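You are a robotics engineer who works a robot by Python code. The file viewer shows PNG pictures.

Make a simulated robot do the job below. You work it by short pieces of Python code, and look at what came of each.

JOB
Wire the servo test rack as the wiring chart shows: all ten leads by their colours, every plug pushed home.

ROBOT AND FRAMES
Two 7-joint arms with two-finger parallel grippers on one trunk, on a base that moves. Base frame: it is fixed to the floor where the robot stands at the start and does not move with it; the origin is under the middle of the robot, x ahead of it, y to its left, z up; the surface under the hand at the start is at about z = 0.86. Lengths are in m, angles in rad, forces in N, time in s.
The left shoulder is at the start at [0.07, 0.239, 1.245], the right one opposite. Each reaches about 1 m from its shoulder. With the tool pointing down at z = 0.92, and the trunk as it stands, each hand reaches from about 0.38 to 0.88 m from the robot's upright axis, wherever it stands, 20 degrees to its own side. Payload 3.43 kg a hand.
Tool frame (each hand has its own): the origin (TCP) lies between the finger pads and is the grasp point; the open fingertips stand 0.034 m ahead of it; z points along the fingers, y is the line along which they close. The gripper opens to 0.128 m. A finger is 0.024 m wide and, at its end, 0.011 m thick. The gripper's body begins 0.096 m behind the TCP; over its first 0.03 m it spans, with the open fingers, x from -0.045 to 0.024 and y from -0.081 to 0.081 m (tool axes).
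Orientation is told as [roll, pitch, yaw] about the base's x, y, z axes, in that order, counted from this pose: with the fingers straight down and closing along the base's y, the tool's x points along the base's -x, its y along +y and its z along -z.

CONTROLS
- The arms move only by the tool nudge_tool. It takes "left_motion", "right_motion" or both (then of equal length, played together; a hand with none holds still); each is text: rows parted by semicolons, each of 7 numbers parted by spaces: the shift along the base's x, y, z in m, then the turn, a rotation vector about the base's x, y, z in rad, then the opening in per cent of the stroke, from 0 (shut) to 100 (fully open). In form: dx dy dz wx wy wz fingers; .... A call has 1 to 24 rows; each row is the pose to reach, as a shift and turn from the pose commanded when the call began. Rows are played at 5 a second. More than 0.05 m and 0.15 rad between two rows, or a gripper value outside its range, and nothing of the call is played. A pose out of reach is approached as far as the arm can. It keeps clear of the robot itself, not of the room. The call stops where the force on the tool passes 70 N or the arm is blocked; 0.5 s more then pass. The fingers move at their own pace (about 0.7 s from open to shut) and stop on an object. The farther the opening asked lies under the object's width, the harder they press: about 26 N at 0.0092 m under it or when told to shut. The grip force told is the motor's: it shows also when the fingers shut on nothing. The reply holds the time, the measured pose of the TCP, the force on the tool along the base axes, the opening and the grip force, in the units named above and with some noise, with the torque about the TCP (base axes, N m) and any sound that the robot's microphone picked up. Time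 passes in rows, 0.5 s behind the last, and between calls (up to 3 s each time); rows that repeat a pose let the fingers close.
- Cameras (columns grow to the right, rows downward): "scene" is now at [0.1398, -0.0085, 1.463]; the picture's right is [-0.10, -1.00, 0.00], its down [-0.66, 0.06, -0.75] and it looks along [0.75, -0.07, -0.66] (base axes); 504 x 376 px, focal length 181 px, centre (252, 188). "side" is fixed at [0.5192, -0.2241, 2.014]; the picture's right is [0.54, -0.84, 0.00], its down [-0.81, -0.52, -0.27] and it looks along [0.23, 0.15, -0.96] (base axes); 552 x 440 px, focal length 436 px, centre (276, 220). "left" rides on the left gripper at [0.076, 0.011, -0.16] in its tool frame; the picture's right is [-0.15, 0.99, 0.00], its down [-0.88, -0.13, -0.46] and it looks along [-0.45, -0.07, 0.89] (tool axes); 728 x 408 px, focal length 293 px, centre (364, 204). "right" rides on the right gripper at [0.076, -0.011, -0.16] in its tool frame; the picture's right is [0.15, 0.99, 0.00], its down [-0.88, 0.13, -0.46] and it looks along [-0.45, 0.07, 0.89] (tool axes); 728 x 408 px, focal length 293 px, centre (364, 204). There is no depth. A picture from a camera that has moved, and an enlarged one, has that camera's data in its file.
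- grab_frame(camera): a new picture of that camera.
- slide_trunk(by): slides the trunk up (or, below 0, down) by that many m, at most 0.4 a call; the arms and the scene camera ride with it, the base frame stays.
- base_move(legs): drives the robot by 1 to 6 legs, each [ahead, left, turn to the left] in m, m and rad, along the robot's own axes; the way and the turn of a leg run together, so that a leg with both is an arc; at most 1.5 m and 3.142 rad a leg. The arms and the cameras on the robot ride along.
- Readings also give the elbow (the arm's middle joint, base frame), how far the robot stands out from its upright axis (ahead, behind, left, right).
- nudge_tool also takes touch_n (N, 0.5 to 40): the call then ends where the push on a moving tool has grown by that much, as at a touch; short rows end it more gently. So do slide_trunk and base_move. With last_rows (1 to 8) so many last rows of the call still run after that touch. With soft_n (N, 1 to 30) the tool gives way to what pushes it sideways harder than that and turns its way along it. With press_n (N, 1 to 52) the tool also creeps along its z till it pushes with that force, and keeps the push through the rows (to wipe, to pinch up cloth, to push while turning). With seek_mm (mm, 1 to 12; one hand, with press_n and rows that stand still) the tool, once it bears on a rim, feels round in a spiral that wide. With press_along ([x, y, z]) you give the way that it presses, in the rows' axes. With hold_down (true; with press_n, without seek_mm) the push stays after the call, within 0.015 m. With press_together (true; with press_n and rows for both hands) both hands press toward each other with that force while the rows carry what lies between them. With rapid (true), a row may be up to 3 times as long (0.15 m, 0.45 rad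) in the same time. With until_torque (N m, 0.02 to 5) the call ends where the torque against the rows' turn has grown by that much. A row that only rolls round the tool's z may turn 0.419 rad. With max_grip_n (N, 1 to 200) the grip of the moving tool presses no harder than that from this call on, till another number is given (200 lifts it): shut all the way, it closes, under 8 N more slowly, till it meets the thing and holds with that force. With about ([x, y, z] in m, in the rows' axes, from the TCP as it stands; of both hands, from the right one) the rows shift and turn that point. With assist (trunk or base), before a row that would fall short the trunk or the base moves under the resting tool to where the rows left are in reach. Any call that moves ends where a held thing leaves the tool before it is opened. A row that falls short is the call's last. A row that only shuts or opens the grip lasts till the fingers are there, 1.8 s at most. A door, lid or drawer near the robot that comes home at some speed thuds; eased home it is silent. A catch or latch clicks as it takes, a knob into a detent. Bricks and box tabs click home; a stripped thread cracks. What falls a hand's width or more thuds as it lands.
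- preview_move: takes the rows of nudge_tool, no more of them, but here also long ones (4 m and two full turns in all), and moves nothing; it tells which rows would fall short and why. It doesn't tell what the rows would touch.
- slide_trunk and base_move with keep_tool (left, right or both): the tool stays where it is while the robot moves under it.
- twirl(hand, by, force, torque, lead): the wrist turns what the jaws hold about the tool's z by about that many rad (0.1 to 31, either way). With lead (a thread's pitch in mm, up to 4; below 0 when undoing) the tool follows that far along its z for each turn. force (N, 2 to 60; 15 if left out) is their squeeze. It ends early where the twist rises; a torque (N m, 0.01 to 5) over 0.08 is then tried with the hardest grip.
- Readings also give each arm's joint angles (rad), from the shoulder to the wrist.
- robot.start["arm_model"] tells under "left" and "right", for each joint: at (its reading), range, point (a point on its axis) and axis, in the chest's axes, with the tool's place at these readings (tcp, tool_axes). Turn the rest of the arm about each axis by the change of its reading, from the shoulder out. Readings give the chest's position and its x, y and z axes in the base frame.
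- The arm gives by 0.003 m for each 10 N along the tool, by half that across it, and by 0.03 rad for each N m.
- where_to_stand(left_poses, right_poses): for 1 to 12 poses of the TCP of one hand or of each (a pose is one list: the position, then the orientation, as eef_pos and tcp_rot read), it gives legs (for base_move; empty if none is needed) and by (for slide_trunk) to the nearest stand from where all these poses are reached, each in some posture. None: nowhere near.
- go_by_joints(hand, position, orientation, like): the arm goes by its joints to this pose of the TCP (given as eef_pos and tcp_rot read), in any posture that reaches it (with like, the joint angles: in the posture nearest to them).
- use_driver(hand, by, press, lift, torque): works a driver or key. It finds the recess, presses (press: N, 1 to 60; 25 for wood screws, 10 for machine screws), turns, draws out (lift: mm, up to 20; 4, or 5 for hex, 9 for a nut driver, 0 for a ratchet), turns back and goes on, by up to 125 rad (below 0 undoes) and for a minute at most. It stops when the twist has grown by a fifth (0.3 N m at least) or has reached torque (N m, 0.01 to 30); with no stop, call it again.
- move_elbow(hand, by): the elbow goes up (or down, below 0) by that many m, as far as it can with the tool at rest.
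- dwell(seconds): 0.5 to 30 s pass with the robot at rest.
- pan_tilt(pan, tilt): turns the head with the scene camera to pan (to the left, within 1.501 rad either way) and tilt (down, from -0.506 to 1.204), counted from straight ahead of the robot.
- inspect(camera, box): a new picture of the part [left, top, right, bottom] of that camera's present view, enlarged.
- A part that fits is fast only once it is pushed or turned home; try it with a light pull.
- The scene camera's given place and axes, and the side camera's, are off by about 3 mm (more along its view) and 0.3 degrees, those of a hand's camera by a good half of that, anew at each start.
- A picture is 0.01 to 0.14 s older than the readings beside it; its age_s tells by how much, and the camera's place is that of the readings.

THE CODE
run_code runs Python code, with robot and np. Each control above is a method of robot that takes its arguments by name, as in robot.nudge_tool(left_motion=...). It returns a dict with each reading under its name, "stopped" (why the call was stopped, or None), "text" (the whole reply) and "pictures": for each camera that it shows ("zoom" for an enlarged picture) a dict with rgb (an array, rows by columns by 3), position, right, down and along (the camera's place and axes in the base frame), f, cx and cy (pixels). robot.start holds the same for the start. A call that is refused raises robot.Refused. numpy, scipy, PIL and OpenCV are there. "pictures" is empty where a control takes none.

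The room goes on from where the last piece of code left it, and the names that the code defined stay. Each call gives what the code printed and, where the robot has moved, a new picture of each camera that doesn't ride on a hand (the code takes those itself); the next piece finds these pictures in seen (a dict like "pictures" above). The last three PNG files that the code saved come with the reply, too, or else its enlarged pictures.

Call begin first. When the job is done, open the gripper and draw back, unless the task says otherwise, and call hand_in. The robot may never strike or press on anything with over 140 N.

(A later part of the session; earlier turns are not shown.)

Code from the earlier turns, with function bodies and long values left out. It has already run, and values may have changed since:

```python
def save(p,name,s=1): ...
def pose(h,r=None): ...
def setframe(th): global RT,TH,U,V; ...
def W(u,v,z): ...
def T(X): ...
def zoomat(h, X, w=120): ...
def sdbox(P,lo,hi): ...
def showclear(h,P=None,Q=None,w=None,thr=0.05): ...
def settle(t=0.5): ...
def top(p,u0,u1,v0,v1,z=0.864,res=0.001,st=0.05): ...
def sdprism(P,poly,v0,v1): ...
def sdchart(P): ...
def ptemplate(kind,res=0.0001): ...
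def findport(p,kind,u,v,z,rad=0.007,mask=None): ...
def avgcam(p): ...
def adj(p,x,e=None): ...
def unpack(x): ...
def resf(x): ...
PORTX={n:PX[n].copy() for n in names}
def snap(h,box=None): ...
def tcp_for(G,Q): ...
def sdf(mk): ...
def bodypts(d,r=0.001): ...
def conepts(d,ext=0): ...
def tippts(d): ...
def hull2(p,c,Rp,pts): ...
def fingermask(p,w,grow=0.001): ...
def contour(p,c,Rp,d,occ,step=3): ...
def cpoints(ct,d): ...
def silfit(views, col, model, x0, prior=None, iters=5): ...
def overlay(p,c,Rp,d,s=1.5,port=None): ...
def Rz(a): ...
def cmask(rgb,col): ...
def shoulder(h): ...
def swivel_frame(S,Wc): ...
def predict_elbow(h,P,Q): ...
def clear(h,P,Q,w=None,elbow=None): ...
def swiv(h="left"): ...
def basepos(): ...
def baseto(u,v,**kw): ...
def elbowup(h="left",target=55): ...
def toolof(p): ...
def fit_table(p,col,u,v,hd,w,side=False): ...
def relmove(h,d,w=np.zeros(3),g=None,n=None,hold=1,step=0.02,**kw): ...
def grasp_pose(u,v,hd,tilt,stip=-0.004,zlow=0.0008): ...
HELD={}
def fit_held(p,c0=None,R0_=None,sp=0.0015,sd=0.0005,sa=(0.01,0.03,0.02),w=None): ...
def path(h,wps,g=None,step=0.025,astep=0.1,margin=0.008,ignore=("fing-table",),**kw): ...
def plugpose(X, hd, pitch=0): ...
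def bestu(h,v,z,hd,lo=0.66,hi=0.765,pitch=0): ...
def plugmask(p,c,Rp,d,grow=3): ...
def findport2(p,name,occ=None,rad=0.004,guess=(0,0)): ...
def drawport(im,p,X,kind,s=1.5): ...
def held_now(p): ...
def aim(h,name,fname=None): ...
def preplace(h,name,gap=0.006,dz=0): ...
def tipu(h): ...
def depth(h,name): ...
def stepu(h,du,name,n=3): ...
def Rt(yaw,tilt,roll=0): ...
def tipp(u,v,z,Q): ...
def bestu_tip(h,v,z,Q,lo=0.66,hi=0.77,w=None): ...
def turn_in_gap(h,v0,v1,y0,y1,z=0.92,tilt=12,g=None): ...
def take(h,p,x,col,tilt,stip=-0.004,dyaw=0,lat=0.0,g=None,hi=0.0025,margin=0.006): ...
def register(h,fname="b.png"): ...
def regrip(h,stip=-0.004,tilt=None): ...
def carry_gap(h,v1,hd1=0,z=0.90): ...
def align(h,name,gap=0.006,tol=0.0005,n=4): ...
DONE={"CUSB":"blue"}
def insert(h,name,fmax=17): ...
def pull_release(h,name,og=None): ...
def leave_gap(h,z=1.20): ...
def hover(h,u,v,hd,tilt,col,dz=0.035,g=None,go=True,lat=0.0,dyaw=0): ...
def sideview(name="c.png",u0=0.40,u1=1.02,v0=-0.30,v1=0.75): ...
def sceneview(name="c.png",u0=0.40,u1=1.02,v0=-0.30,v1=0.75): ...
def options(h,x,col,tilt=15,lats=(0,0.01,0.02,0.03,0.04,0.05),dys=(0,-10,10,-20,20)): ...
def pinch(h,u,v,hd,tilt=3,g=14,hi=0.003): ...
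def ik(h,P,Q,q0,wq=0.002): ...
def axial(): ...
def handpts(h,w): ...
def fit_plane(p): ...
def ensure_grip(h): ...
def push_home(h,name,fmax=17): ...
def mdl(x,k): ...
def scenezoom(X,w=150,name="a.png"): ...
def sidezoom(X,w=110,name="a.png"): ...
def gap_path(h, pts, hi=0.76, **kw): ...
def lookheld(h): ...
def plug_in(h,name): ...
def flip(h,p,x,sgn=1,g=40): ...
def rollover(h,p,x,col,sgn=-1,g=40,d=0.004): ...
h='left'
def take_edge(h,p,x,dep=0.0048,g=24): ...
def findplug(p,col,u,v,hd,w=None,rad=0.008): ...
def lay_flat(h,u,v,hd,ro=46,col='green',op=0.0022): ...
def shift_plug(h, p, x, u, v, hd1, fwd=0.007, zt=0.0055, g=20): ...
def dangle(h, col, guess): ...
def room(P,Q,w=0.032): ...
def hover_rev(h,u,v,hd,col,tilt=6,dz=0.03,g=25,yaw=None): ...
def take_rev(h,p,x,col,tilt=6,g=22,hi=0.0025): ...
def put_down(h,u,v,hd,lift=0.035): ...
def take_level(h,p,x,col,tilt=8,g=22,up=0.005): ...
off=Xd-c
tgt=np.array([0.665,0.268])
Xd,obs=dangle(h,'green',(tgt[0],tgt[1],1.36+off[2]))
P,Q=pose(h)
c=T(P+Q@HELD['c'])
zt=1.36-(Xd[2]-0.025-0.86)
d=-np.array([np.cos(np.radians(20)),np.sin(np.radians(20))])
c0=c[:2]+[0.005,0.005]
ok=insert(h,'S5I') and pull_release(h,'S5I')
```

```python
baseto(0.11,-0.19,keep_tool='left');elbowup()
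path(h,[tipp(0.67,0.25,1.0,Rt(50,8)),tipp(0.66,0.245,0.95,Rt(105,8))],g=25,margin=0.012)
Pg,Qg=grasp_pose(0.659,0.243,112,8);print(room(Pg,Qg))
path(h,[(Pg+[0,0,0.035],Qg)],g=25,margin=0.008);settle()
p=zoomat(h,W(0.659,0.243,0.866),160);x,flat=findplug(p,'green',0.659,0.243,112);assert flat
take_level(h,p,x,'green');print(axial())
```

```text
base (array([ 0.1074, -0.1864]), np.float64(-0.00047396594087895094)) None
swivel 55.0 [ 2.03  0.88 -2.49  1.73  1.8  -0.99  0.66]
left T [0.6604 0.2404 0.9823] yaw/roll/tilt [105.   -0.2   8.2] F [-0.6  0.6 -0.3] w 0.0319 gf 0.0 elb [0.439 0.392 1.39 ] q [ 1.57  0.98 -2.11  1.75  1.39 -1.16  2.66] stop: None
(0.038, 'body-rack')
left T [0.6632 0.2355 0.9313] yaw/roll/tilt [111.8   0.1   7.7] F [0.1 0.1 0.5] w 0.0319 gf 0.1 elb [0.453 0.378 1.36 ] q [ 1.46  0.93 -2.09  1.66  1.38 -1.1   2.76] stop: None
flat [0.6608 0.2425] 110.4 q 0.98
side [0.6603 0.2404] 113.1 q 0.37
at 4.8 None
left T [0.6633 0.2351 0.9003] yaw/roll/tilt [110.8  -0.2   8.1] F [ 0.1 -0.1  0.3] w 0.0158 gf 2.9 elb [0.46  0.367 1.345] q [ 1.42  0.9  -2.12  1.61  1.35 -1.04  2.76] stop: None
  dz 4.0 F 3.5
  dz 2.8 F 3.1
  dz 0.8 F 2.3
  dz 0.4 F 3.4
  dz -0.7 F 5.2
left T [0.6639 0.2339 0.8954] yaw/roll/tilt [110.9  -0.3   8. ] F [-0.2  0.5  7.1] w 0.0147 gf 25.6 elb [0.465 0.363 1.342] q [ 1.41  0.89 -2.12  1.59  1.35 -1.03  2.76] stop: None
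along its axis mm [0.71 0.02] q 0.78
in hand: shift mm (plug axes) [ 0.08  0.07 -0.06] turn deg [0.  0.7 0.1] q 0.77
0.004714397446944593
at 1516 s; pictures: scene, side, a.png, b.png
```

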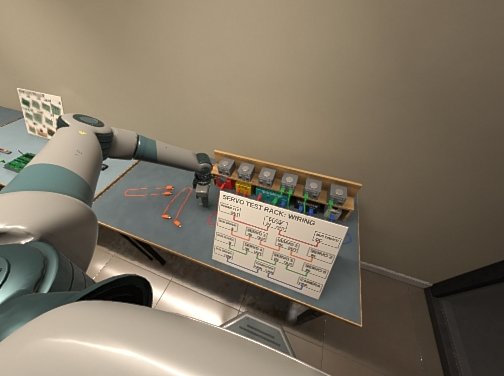

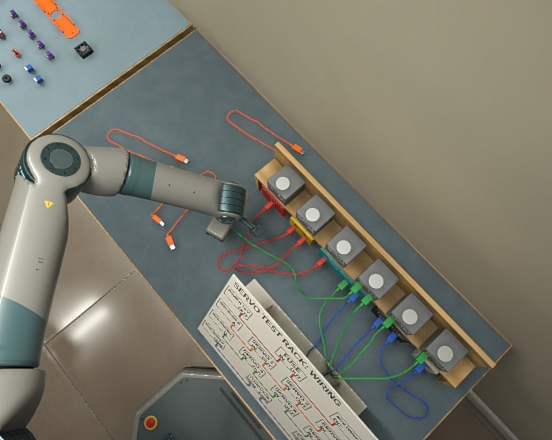

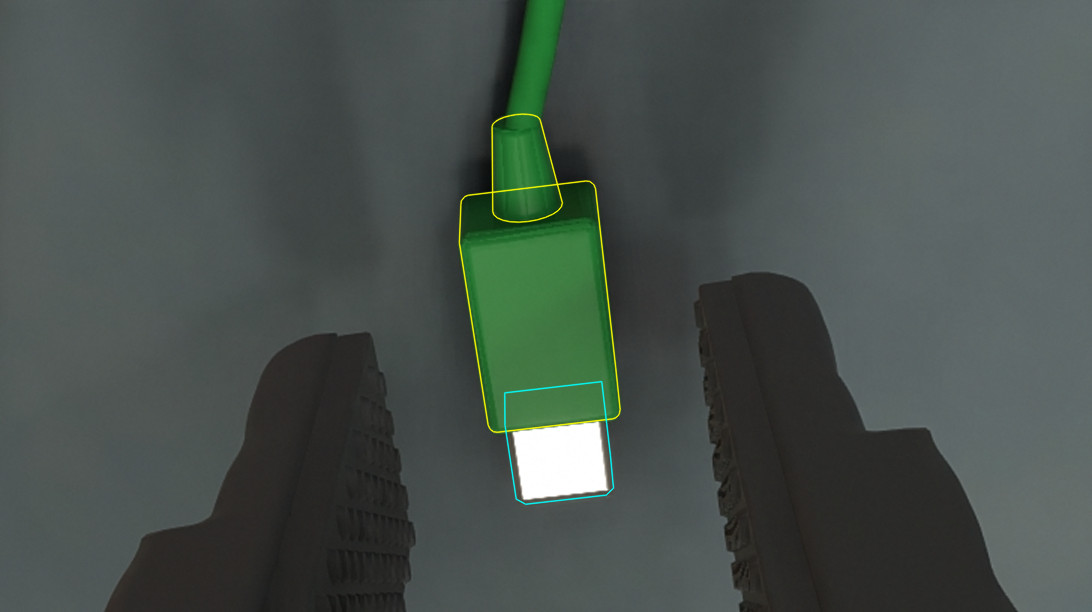

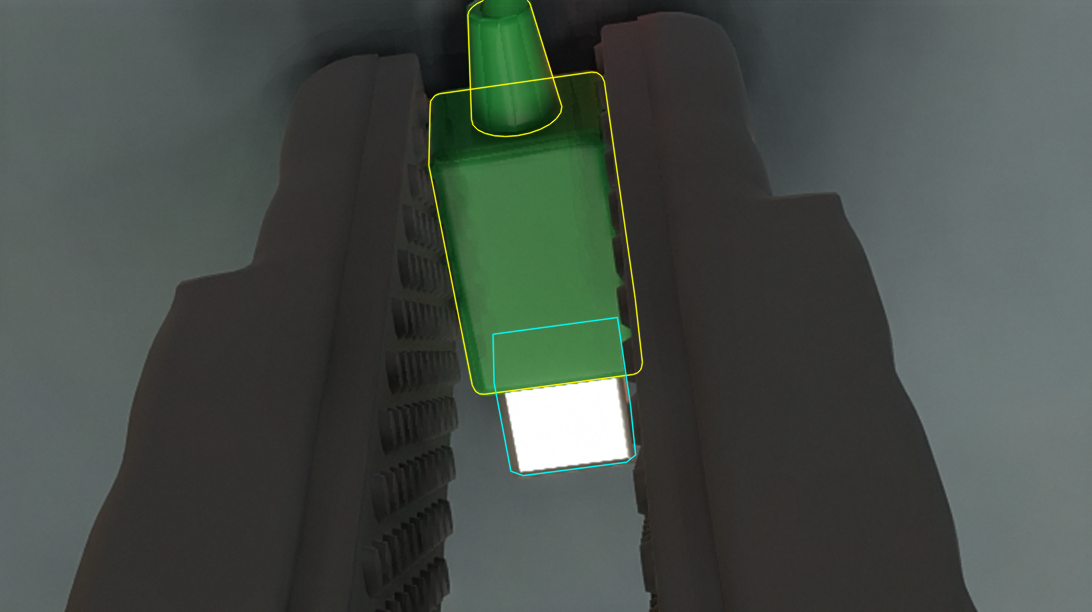

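```python
path(h,[plugpose((0.663,0.235,0.93),105),plugpose((0.68,0.20,1.06),65),plugpose((0.69,0.11,1.18),20),plugpose((0.69,-0.02,1.26),0)],margin=0.012,step=0.018)
baseto(0.11,-0.30,keep_tool='left');elbowup()
path(h,[plugpose((0.69,-0.15,1.29),0),plugpose((0.70,-0.27,1.23),0)],margin=0.012,step=0.018);elbowup()
path(h,[plugpose((0.735,-0.262,1.10),0),plugpose((0.755,-0.2555,1.025),0)],margin=0.012,step=0.012);settle()
save(snap(h),'b.png',1.5)
path(h,[preplace(h,'S4O',0.009)],step=0.01);showclear(h,thr=0.04)
e=align(h,'S4O',gap=0.008,tol=0.0007)
save(snap(h),'c.png',1.5)
```

```text
left T [ 0.6808 -0.0189  1.2913] yaw/roll/tilt [-0.1 -0.3  8.2] F [ 0.1 -0.2  0.2] w 0.0147 gf 24.8 elb [0.504 0.287 1.55 ] q [ 2.02  0.67 -1.84  1.96  1.77 -1.4   1.25] stop: None
base (array([ 0.1086, -0.3033]), np.float64(-0.00047396594087895094)) None
swivel 55.0 [ 2.44  0.71 -2.47  1.98  1.97 -1.07  0.91]
left T [ 0.6903 -0.2705  1.2606] yaw/roll/tilt [-0.1 -0.1  8.1] F [-0.3  0.1  0. ] w 0.0147 gf 25.1 elb [0.546 0.027 1.618] q [ 2.14  0.28 -2.08  1.83  1.9  -1.12  1.37] stop: None
swivel 55.3 [ 2.14  0.28 -2.08  1.83  1.9  -1.12  1.37]
left T [ 0.7439 -0.2558  1.0563] yaw/roll/tilt [-0.1  0.1  8.1] F [-0.1  0.4 -0.1] w 0.0147 gf 25.4 elb [0.6   0.012 1.475] q [ 1.78  0.23 -2.2   1.65  1.59 -0.95  1.39] stop: None
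left T [ 0.7506 -0.2529  1.0133] yaw/roll/tilt [0.3 0.2 7.8] F [ 0.3  0.3 -0.4] w 0.0147 gf 25.2 elb [0.602 0.013 1.429] q [ 1.67  0.24 -2.17  1.59  1.51 -0.96  1.39] stop: None
  clear: {'fing-rack': 0.026}
in hand: shift mm (plug axes) [0.14 0.33 0.11] turn deg [-0.  -0.3  0.1] q 0.91
S4O port-tip mm [10.77 -1.34 -1.93] seen vs map [ 0.2 -0.1] score 41 yaw/pitch/roll [ 0.3 -0.8  0.2]
in hand: shift mm (plug axes) [0.19 0.3  0.1 ] turn deg [-0.   0.1  0.2] q 0.87
S4O port-tip mm [7.23 0.3  1.18] seen vs map [0.3 1. ] score 35 yaw/pitch/roll [-0.1  0.4 -0.1]
in hand: shift mm (plug axes) [0.19 0.33 0.11] turn deg [-0.   0.1  0.2] q 0.9
S4O port-tip mm [ 8.6  -0.48 -0.28] seen vs map [0.4 0.2] score 38 yaw/pitch/roll [ 0.   0.6 -0.1]
at 1542 s; pictures: scene, side, b.png, a.png, c.png
```

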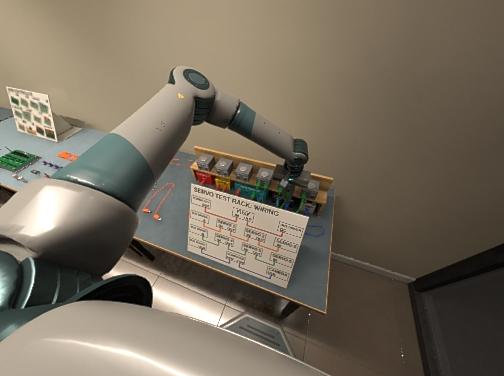

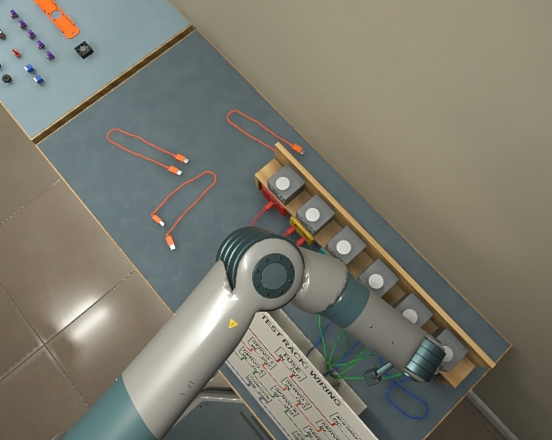

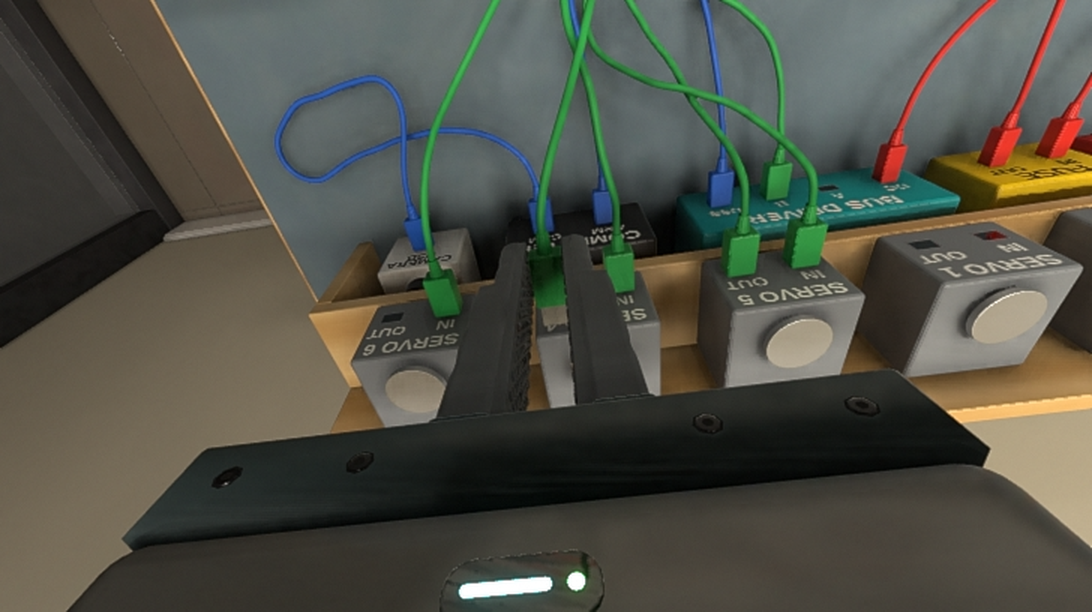

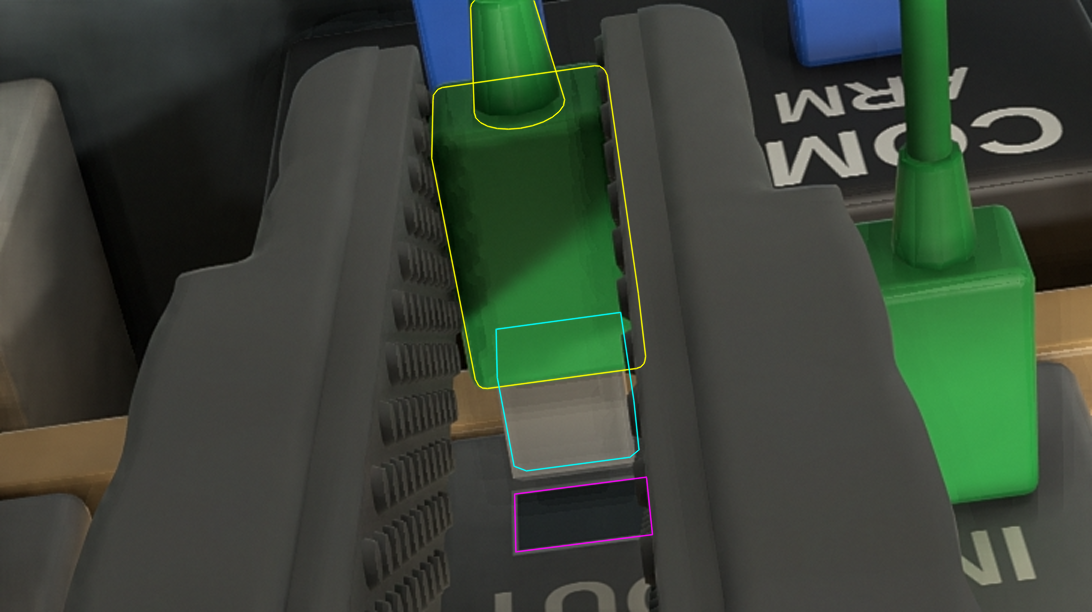

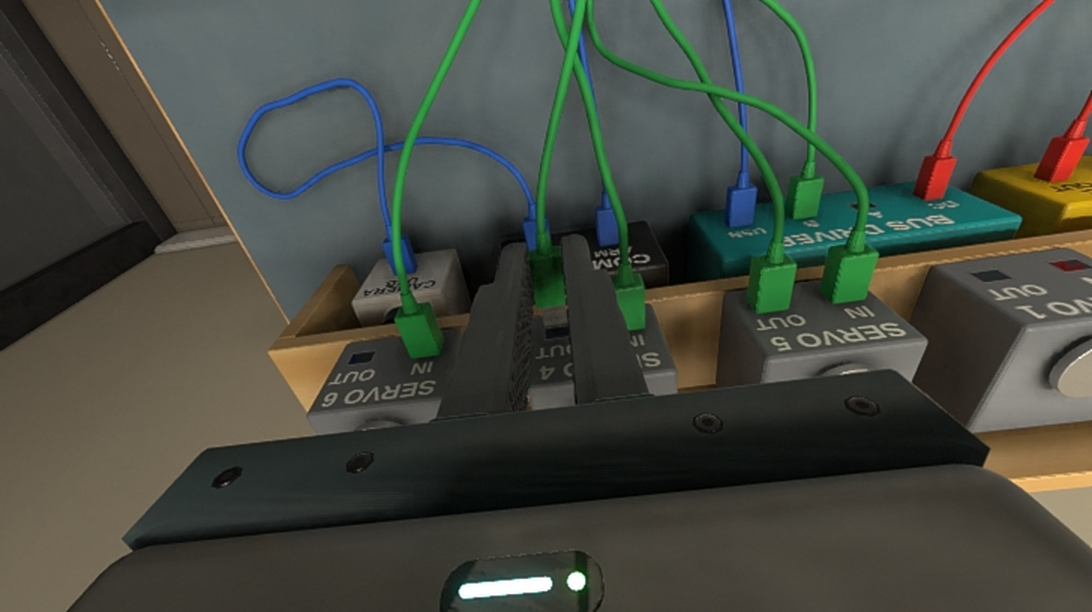

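```python
ok=insert(h,'S4O') and pull_release(h,'S4O');print(ok)
if ok:
    path(h,[tipp(0.745,-0.254,1.07,Rt(0,8)),tipp(0.73,-0.22,1.14,Rt(0,5)),tipp(0.73,-0.17,1.15,Rt(0,0))],margin=0.012);settle()
    save(snap(h),'a.png',1.5)
    baseto(0.10,-0.15,keep_tool='left')
    path(h,[tipp(0.72,0.15,1.12,Rt(0,8))],margin=0.012)
    baseto(0.09,0.0,keep_tool='left')
    path(h,[tipp(0.60,0.38,1.0,Rt(-60,8))],margin=0.012)
    z=sideview('c.png',v0=-0.45,v1=0.72)
```

```text
first stop: depth 4.6 F [-3.2 -0.4 -3. ]
  du 0.0015 depth 5.6 F [-4.2 -0.1 -3.3]
  du 0.0015 depth 6.7 F [-7.3  0.7 -1.8]
  du 0.0015 depth 7.2 F [-8.7  1.1 -1.8]
  du 0.0015 depth 7.3 F [-9.9  0.5 -0.6]
  | heard: snap
  du 0.0015 depth 10.6 F [-7.9  0.7 -0.1]
  du 0.0012 depth 11.1 F [-7.7 -0.1 -3.3]
  du 0.0012 depth 12.0 F [-9.1  0.3 -2.3]
  du 0.0012 depth 12.1 F [-10.3   0.7  -1.2]
  du 0.0012 depth 12.1 F [-12.3  -0.4  -1.1]
  du -0.003 depth 12.1 F [-8.9  0.8  0.6]
  du -0.003 depth 12.1 F [-2.2 -0.4 -3.2]
  du -0.0012 depth 12.1 F [ 0.4 -0.6 -3.2]
  du -0.0012 depth 12.0 F [ 2.4 -1.2 -4.2]
  du 0.001 depth 12.0 F [ 3.5 -1.  -3.6]
pull test 12.1 12.0 True
True
left T [ 0.7291 -0.1713  1.1845] yaw/roll/tilt [ 0.2 -0.1 -0.1] F [0.  0.  0.8] w 0.023 gf 0.1 elb [0.557 0.106 1.526] q [ 1.93  0.47 -2.05  1.71  1.86 -1.23  1.12] stop: None
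base (array([ 0.1048, -0.1513]), np.float64(0.008526034059121057)) None
left T [0.7158 0.1509 1.1525] yaw/roll/tilt [-0.2  0.1  7.9] F [ 0.2 -0.3  0.4] w 0.023 gf 0.1 elb [0.466 0.39  1.505] q [ 1.96  0.83 -2.17  1.88  1.62 -1.13  0.98] stop: None
base (array([ 0.0904, -0.0029]), np.float64(0.0015260340591210508)) None
left T [0.5986 0.3858 1.0342] yaw/roll/tilt [-60.   -0.2   8.3] F [-0.4  0.5  0.2] w 0.023 gf 0.1 elb [0.356 0.622 1.418] q [ 1.75  1.15 -2.2   2.    1.47 -0.98 -0.21] stop: None
at 1575 s; pictures: scene, side, b.png, a.png, c.png
```

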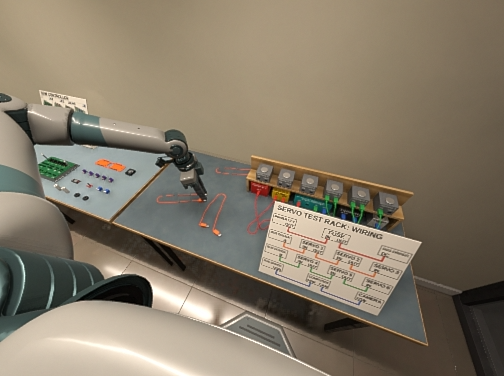

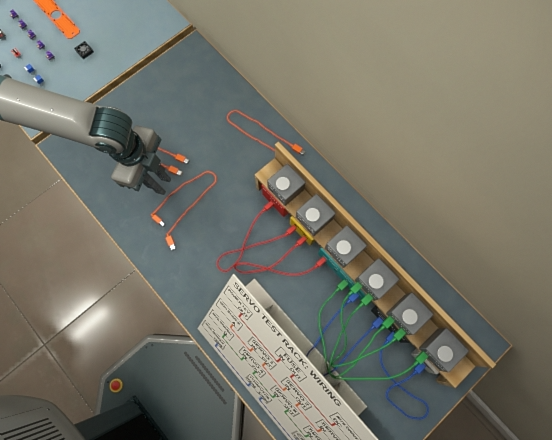

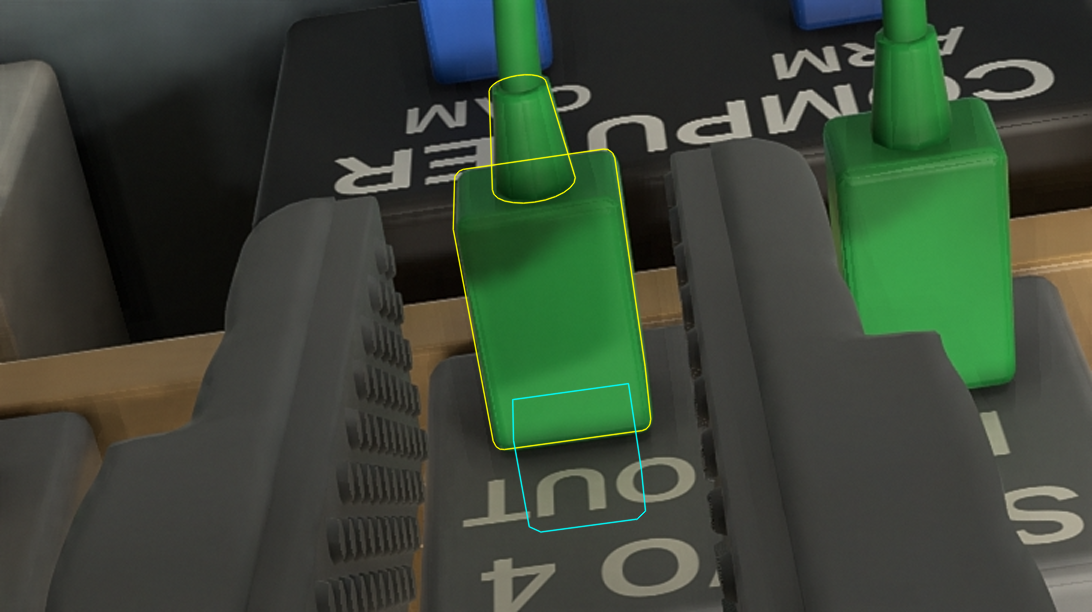

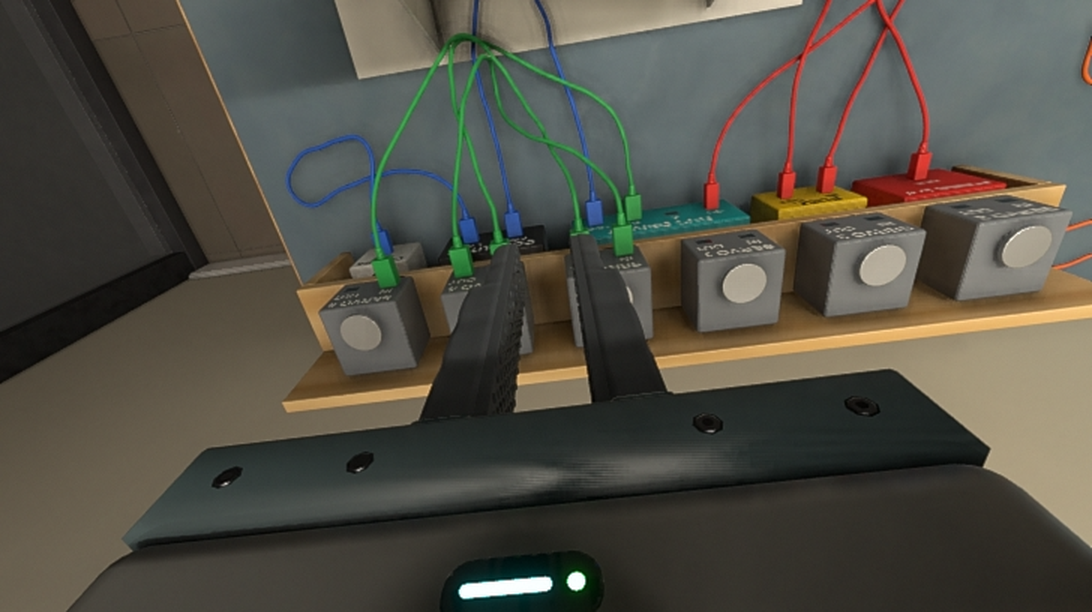

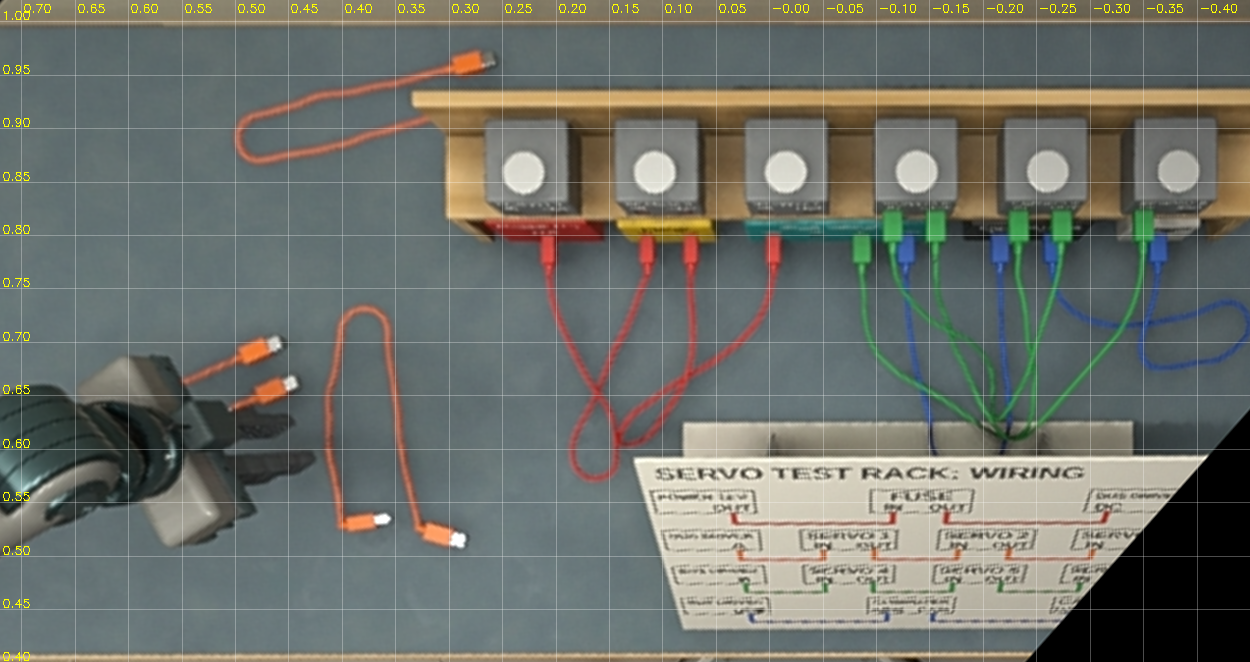

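```python
def plugroom(P,Q,w=0.016,skip=()):
    out={}
    for k,(pts,rad) in handpts(h,w).items():
        X=(P+pts@Q.T)@RT
        for nm in DONE:
            if nm in skip: continue
            c=T(PORTX[nm]);d=min(sdbox(X,c+[-0.027,-0.008,-0.0065],c+[0,0.008,0.0065]).min(),sdbox(X,c+[-0.07,-0.004,-0.02],c+[-0.027,0.004,0.004]).min())-rad
            if d<0.03: out[k+"-"+nm]=round(float(d),3)
    return out
path(h,[tipp(0.53,0.33,0.94,Rt(-100,15))],g=25,margin=0.012)
Pg,Qg=grasp_pose(0.517,0.307,-100,15);path(h,[(Pg+[0,0,0.033],Qg)],g=25,margin=0.008);settle()
p=zoomat(h,W(0.517,0.307,0.866),160);x,flat=findplug(p,'orange',0.517,0.307,-100);assert flat
take_level(h,p,x,'orange',15);print(axial())
for gap in (0.02,0.009,-0.012):
    P,Q=preplace(h,'A',gap);print(gap,room(P,Q,0.016),plugroom(P,Q,0.023))
```

```text
left T [0.5317 0.3376 0.9729] yaw/roll/tilt [-99.9  -0.1  14.7] F [ 0.3  0.4 -0.5] w 0.032 gf 0.0 elb [0.364 0.62  1.384] q [ 1.59  1.14 -2.22  2.06  1.48 -0.84 -0.87] stop: None
left T [0.5188 0.3196 0.9289] yaw/roll/tilt [-99.9   0.2  15.2] F [0.1 0.2 0.9] w 0.032 gf 0.0 elb [0.373 0.613 1.353] q [ 1.44  1.1  -2.16  2.05  1.36 -0.79 -0.79] stop: None
flat [0.5214 0.3053] -106.2 q 0.98
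side [0.5234 0.3073] -105.8 q 0.49
at 5.5 None
left T [0.5248 0.3194 0.9026] yaw/roll/tilt [-106.4   -0.2   14.9] F [-0.3 -0.6  1.5] w 0.0159 gf 2.9 elb [0.393 0.597 1.342] q [ 1.4   1.04 -2.16  1.96  1.4  -0.77 -0.94] stop: None
  dz 5.9 F 3.4
  dz 4.9 F 4.0
  dz 1.8 F 3.4
  dz 1.0 F 5.3
  dz -1.8 F 4.5
left T [0.5248 0.3191 0.8949] yaw/roll/tilt [-106.4   -0.2   15. ] F [ 0.7 -0.2  4.4] w 0.015 gf 25.8 elb [0.39  0.597 1.338] q [ 1.38  1.03 -2.16  1.95  1.4  -0.76 -0.94] stop: None
along its axis mm [1.07 0.12] q 0.78
in hand: shift mm (plug axes) [-0.05  0.22  0.01] turn deg [-0.  -0.3  0.2] q 0.8
0.005073115593203044
0.02 (0.024, 'cam-chart') {'fing-DC': 0.012, 'fing-B': 0.013, 'fing-S5I': 0.026, 'body-S5I': 0.03}
0.009 (0.026, 'fing-rack') {'fing-DC': 0.008, 'fing-B': 0.009, 'fing-S5I': 0.026, 'body-S5I': 0.026}
-0.012 (0.005, 'fing-rack') {'fing-DC': 0.008, 'fing-B': 0.009, 'fing-S5I': 0.022, 'body-S5O': 0.026, 'body-S5I': 0.021}
at 1590 s; pictures: scene, side, a.png, b.png
```

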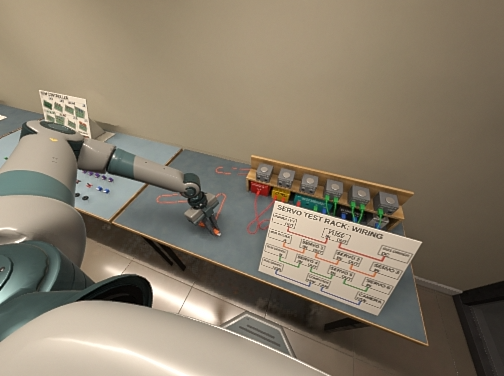

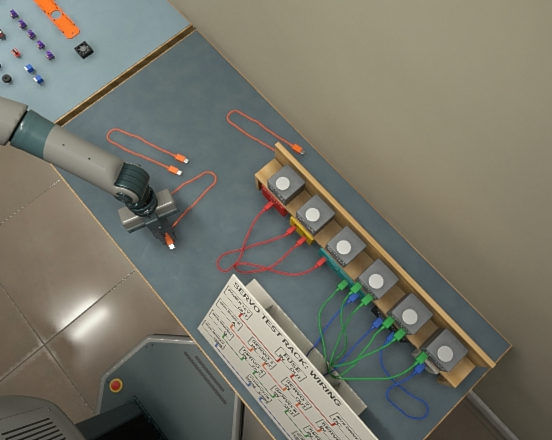

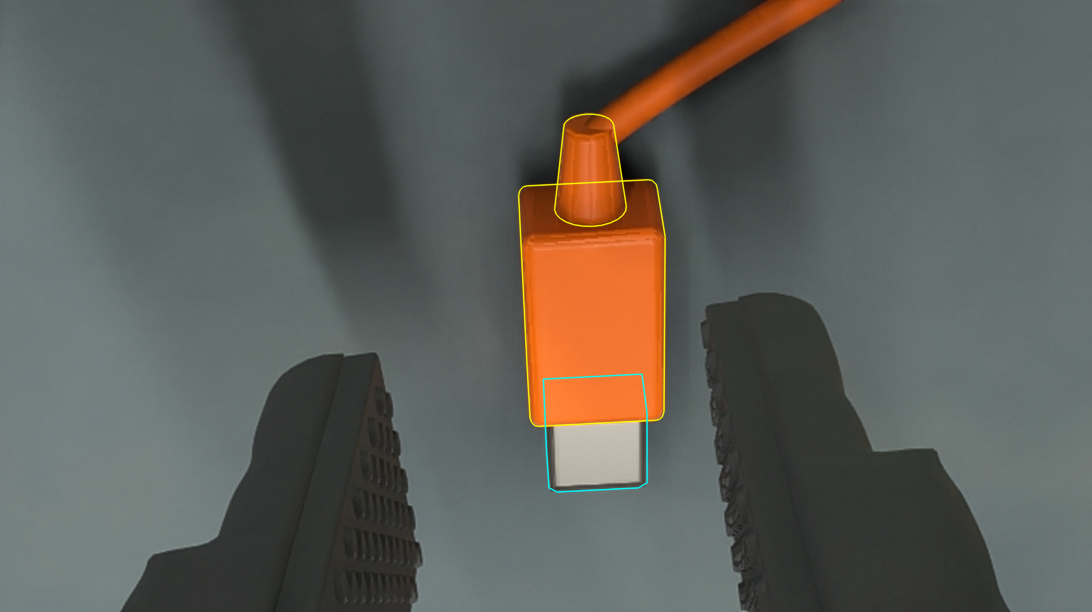

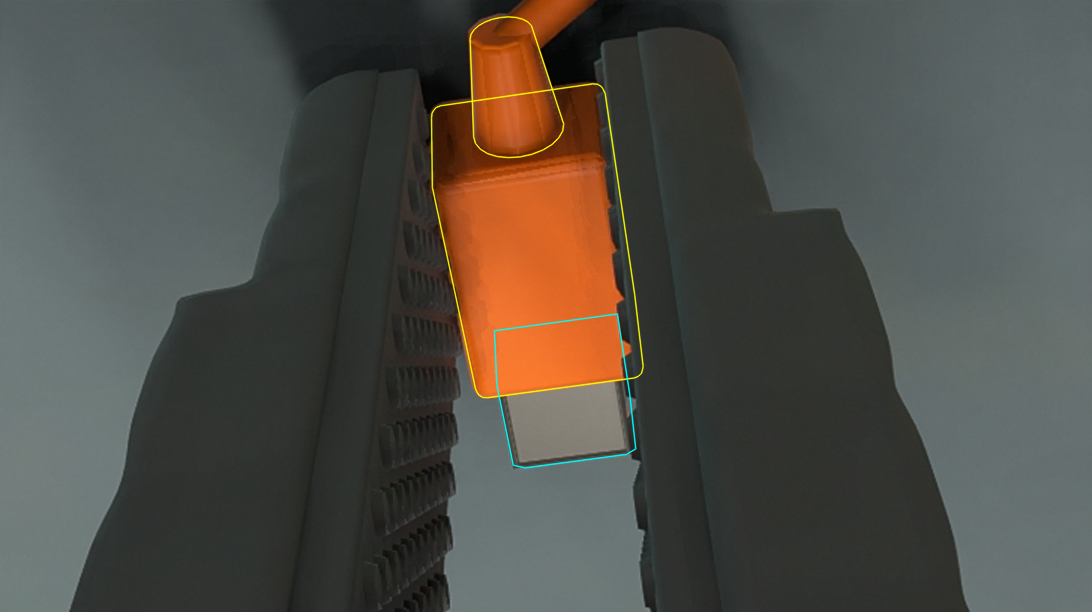

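```python
hd=np.degrees(x[2])
path(h,[plugpose((x[0],x[1],0.90),hd),plugpose((0.60,0.27,0.97),-60),plugpose((0.72,0.22,0.97),-10),plugpose((0.75,0.17,0.94),0)],margin=0.012,step=0.018)
baseto(0.11,-0.13,keep_tool='left');elbowup()
gap_path(h,[(0.10,0.935,0),(-0.048,0.93,0)],hi=0.757,step=0.012)
settle();save(snap(h),'b.png',1.5)
path(h,[preplace(h,'A',0.009)],step=0.01);showclear(h,thr=0.04)
e=align(h,'A',gap=0.008,tol=0.0007)
save(snap(h),'c.png',1.5)
```

```text
left T [0.7366 0.1715 0.9703] yaw/roll/tilt [ 0.1  0.2 15. ] F [-0.5  0.4 -0.1] w 0.0151 gf 25.9 elb [0.526 0.453 1.321] q [ 1.38  0.58 -1.84  1.71  1.08 -1.14  1.29] stop: None
base (array([ 0.1123, -0.1276]), np.float64(0.0015260340591210508)) None
swivel 55.1 [ 1.7   0.71 -2.36  1.78  1.18 -0.76  1.29]
u, room: [(0.75, 0.03), (0.755, 0.016), (0.755, 0.013), (0.755, 0.014), (0.755, 0.014), (0.755, 0.015)]
left T [ 0.7403 -0.0462  0.9598] yaw/roll/tilt [ 0.2 -0.1 15.1] F [-0.   0.9 -0.6] w 0.015 gf 26.4 elb [0.589 0.236 1.356] q [ 1.51  0.36 -2.06  1.69  1.13 -1.04  1.53] stop: None
left T [ 0.7461 -0.0478  0.9205] yaw/roll/tilt [-0.1  0.1 15.1] F [-0.2  0.  -0.9] w 0.015 gf 26.0 elb [0.586 0.228 1.324] q [ 1.44  0.33 -2.06  1.6   1.09 -1.    1.51] stop: None
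  clear: {'fing-rack': 0.026, 'fing-table': 0.025, 'body-rack': 0.028, 'cam-chart': 0.034, 'wrist-chart': 0.04}
in hand: shift mm (plug axes) [-0.11  0.15 -0.04] turn deg [-0.  -0.2  0. ] q 0.91
A port-tip mm [8.94 0.91 0.11] seen vs map [-0.   1.4] score 68 yaw/pitch/roll [-0.3  0.   0.1]
in hand: shift mm (plug axes) [-0.11  0.16 -0.03] turn deg [-0.  -0.1  0. ] q 0.9
A port-tip mm [ 8.05 -0.41 -0.43] seen vs map [0.1 0.3] score 66 yaw/pitch/roll [-0.2  0.1  0.1]
at 1611 s; pictures: scene, side, b.png, a.png, c.png
```

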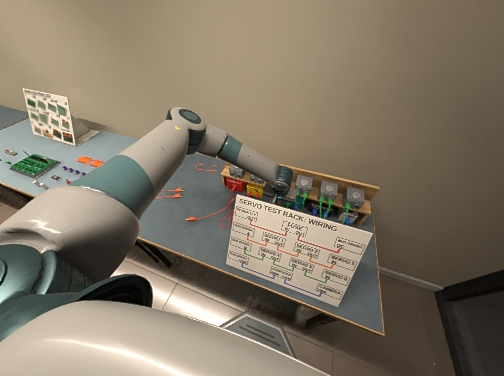

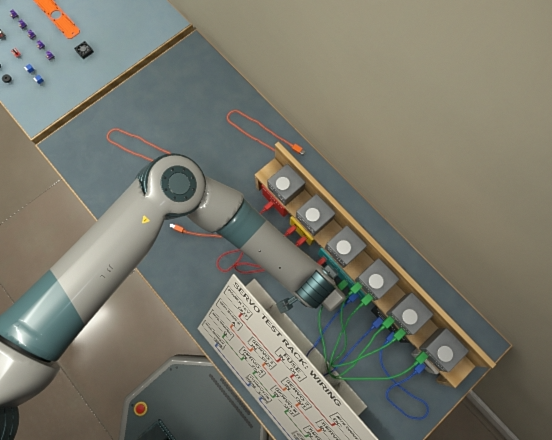

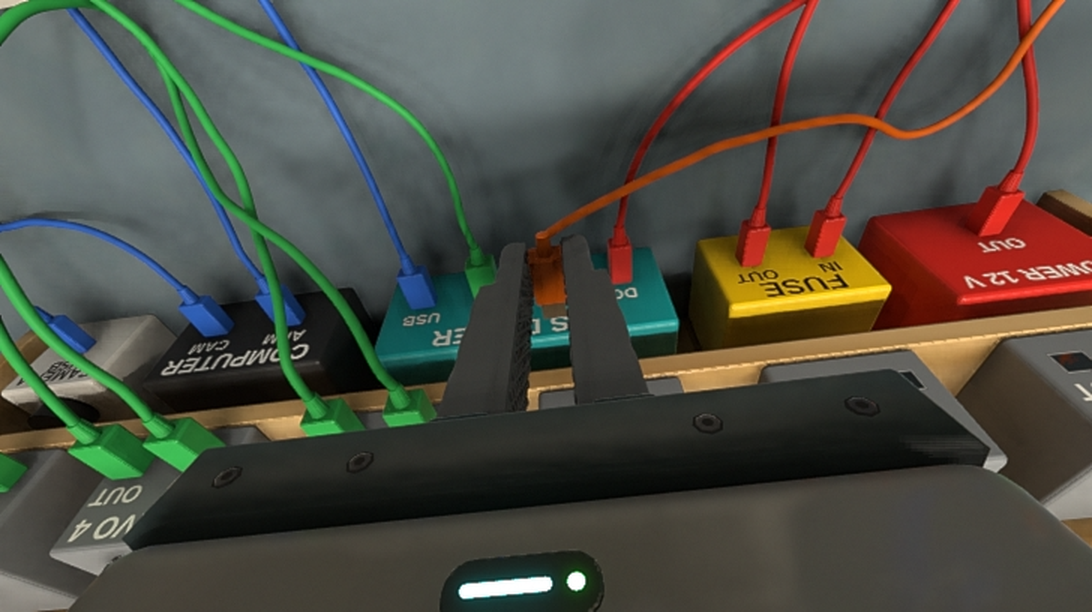

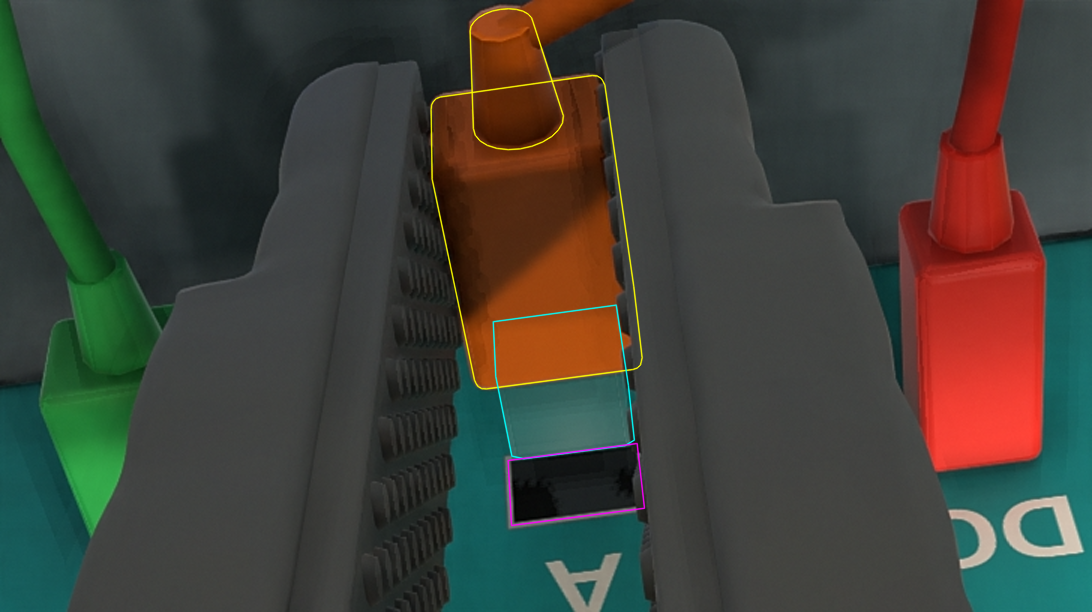

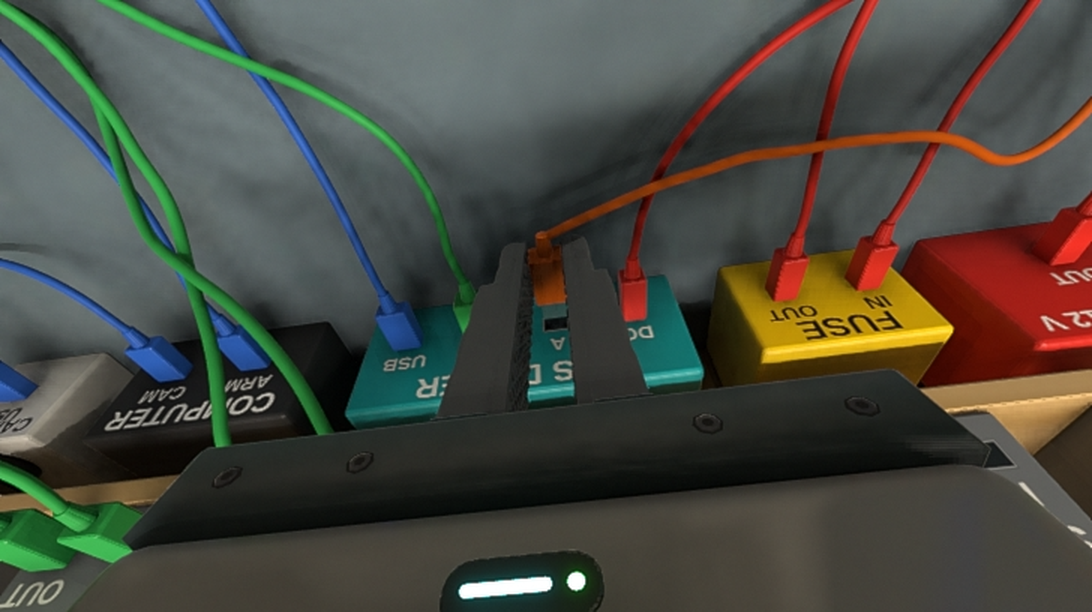

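```python
ok=insert(h,'A') and pull_release(h,'A');print(ok)
if ok:
    path(h,[tipp(0.752,-0.045,0.95,Rt(0,11)),tipp(0.745,-0.03,1.02,Rt(0,6)),tipp(0.73,0.15,1.04,Rt(0,5)),tipp(0.66,0.28,1.02,Rt(0,0))],margin=0.012)
    baseto(0.10,-0.05,keep_tool='left');settle()
    p=snap(h);save(p,'a.png',1.5);z=sideview('c.png',v0=-0.2,v1=0.72)
```

```text
first stop: depth 5.4 F [-4.2  0.1  0.5]
  du 0.0015 depth 6.8 F [-3.2 -1.9 -2.3]
  du 0.0015 depth 7.0 F [-4.8 -0.7  0. ]
  du 0.0015 depth 7.1 F [-4.9  0.7 -0.7]
  du 0.0015 depth 8.5 F [-7.1  0.1  1.4]
  du 0.0015 depth 8.2 F [-10.    0.4   1.6]
  du 0.0015 depth 11.1 F [-7.7  0.1  1.8]
  | heard: snap
  du 0.0015 depth 13.1 F [-8.   0.2  0.8]
  du 0.0012 depth 13.6 F [-9.7 -0.1  0.5]
  du 0.0012 depth 12.5 F [-13.5  -0.2   1.2]
  du -0.003 depth 12.6 F [-7.2  1.7  0.5]
  du -0.003 depth 12.6 F [ 3.   0.4 -1. ]
  du 0.001 depth 12.5 F [ 1.1  0.6 -1.7]
pull test 12.5 12.6 True
True
left T [0.6602 0.28   1.0539] yaw/roll/tilt [-0.3  0.1 -0.1] F [ 0.5 -0.1 -1.3] w 0.0229 gf 0.1 elb [0.412 0.471 1.42 ] q [ 1.75  1.06 -2.11  1.85  1.55 -1.18  0.77] stop: None
base (array([ 0.0969, -0.0473]), np.float64(0.0025260340591210517)) None
at 1633 s; pictures: scene, side, b.png, a.png, c.png
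```

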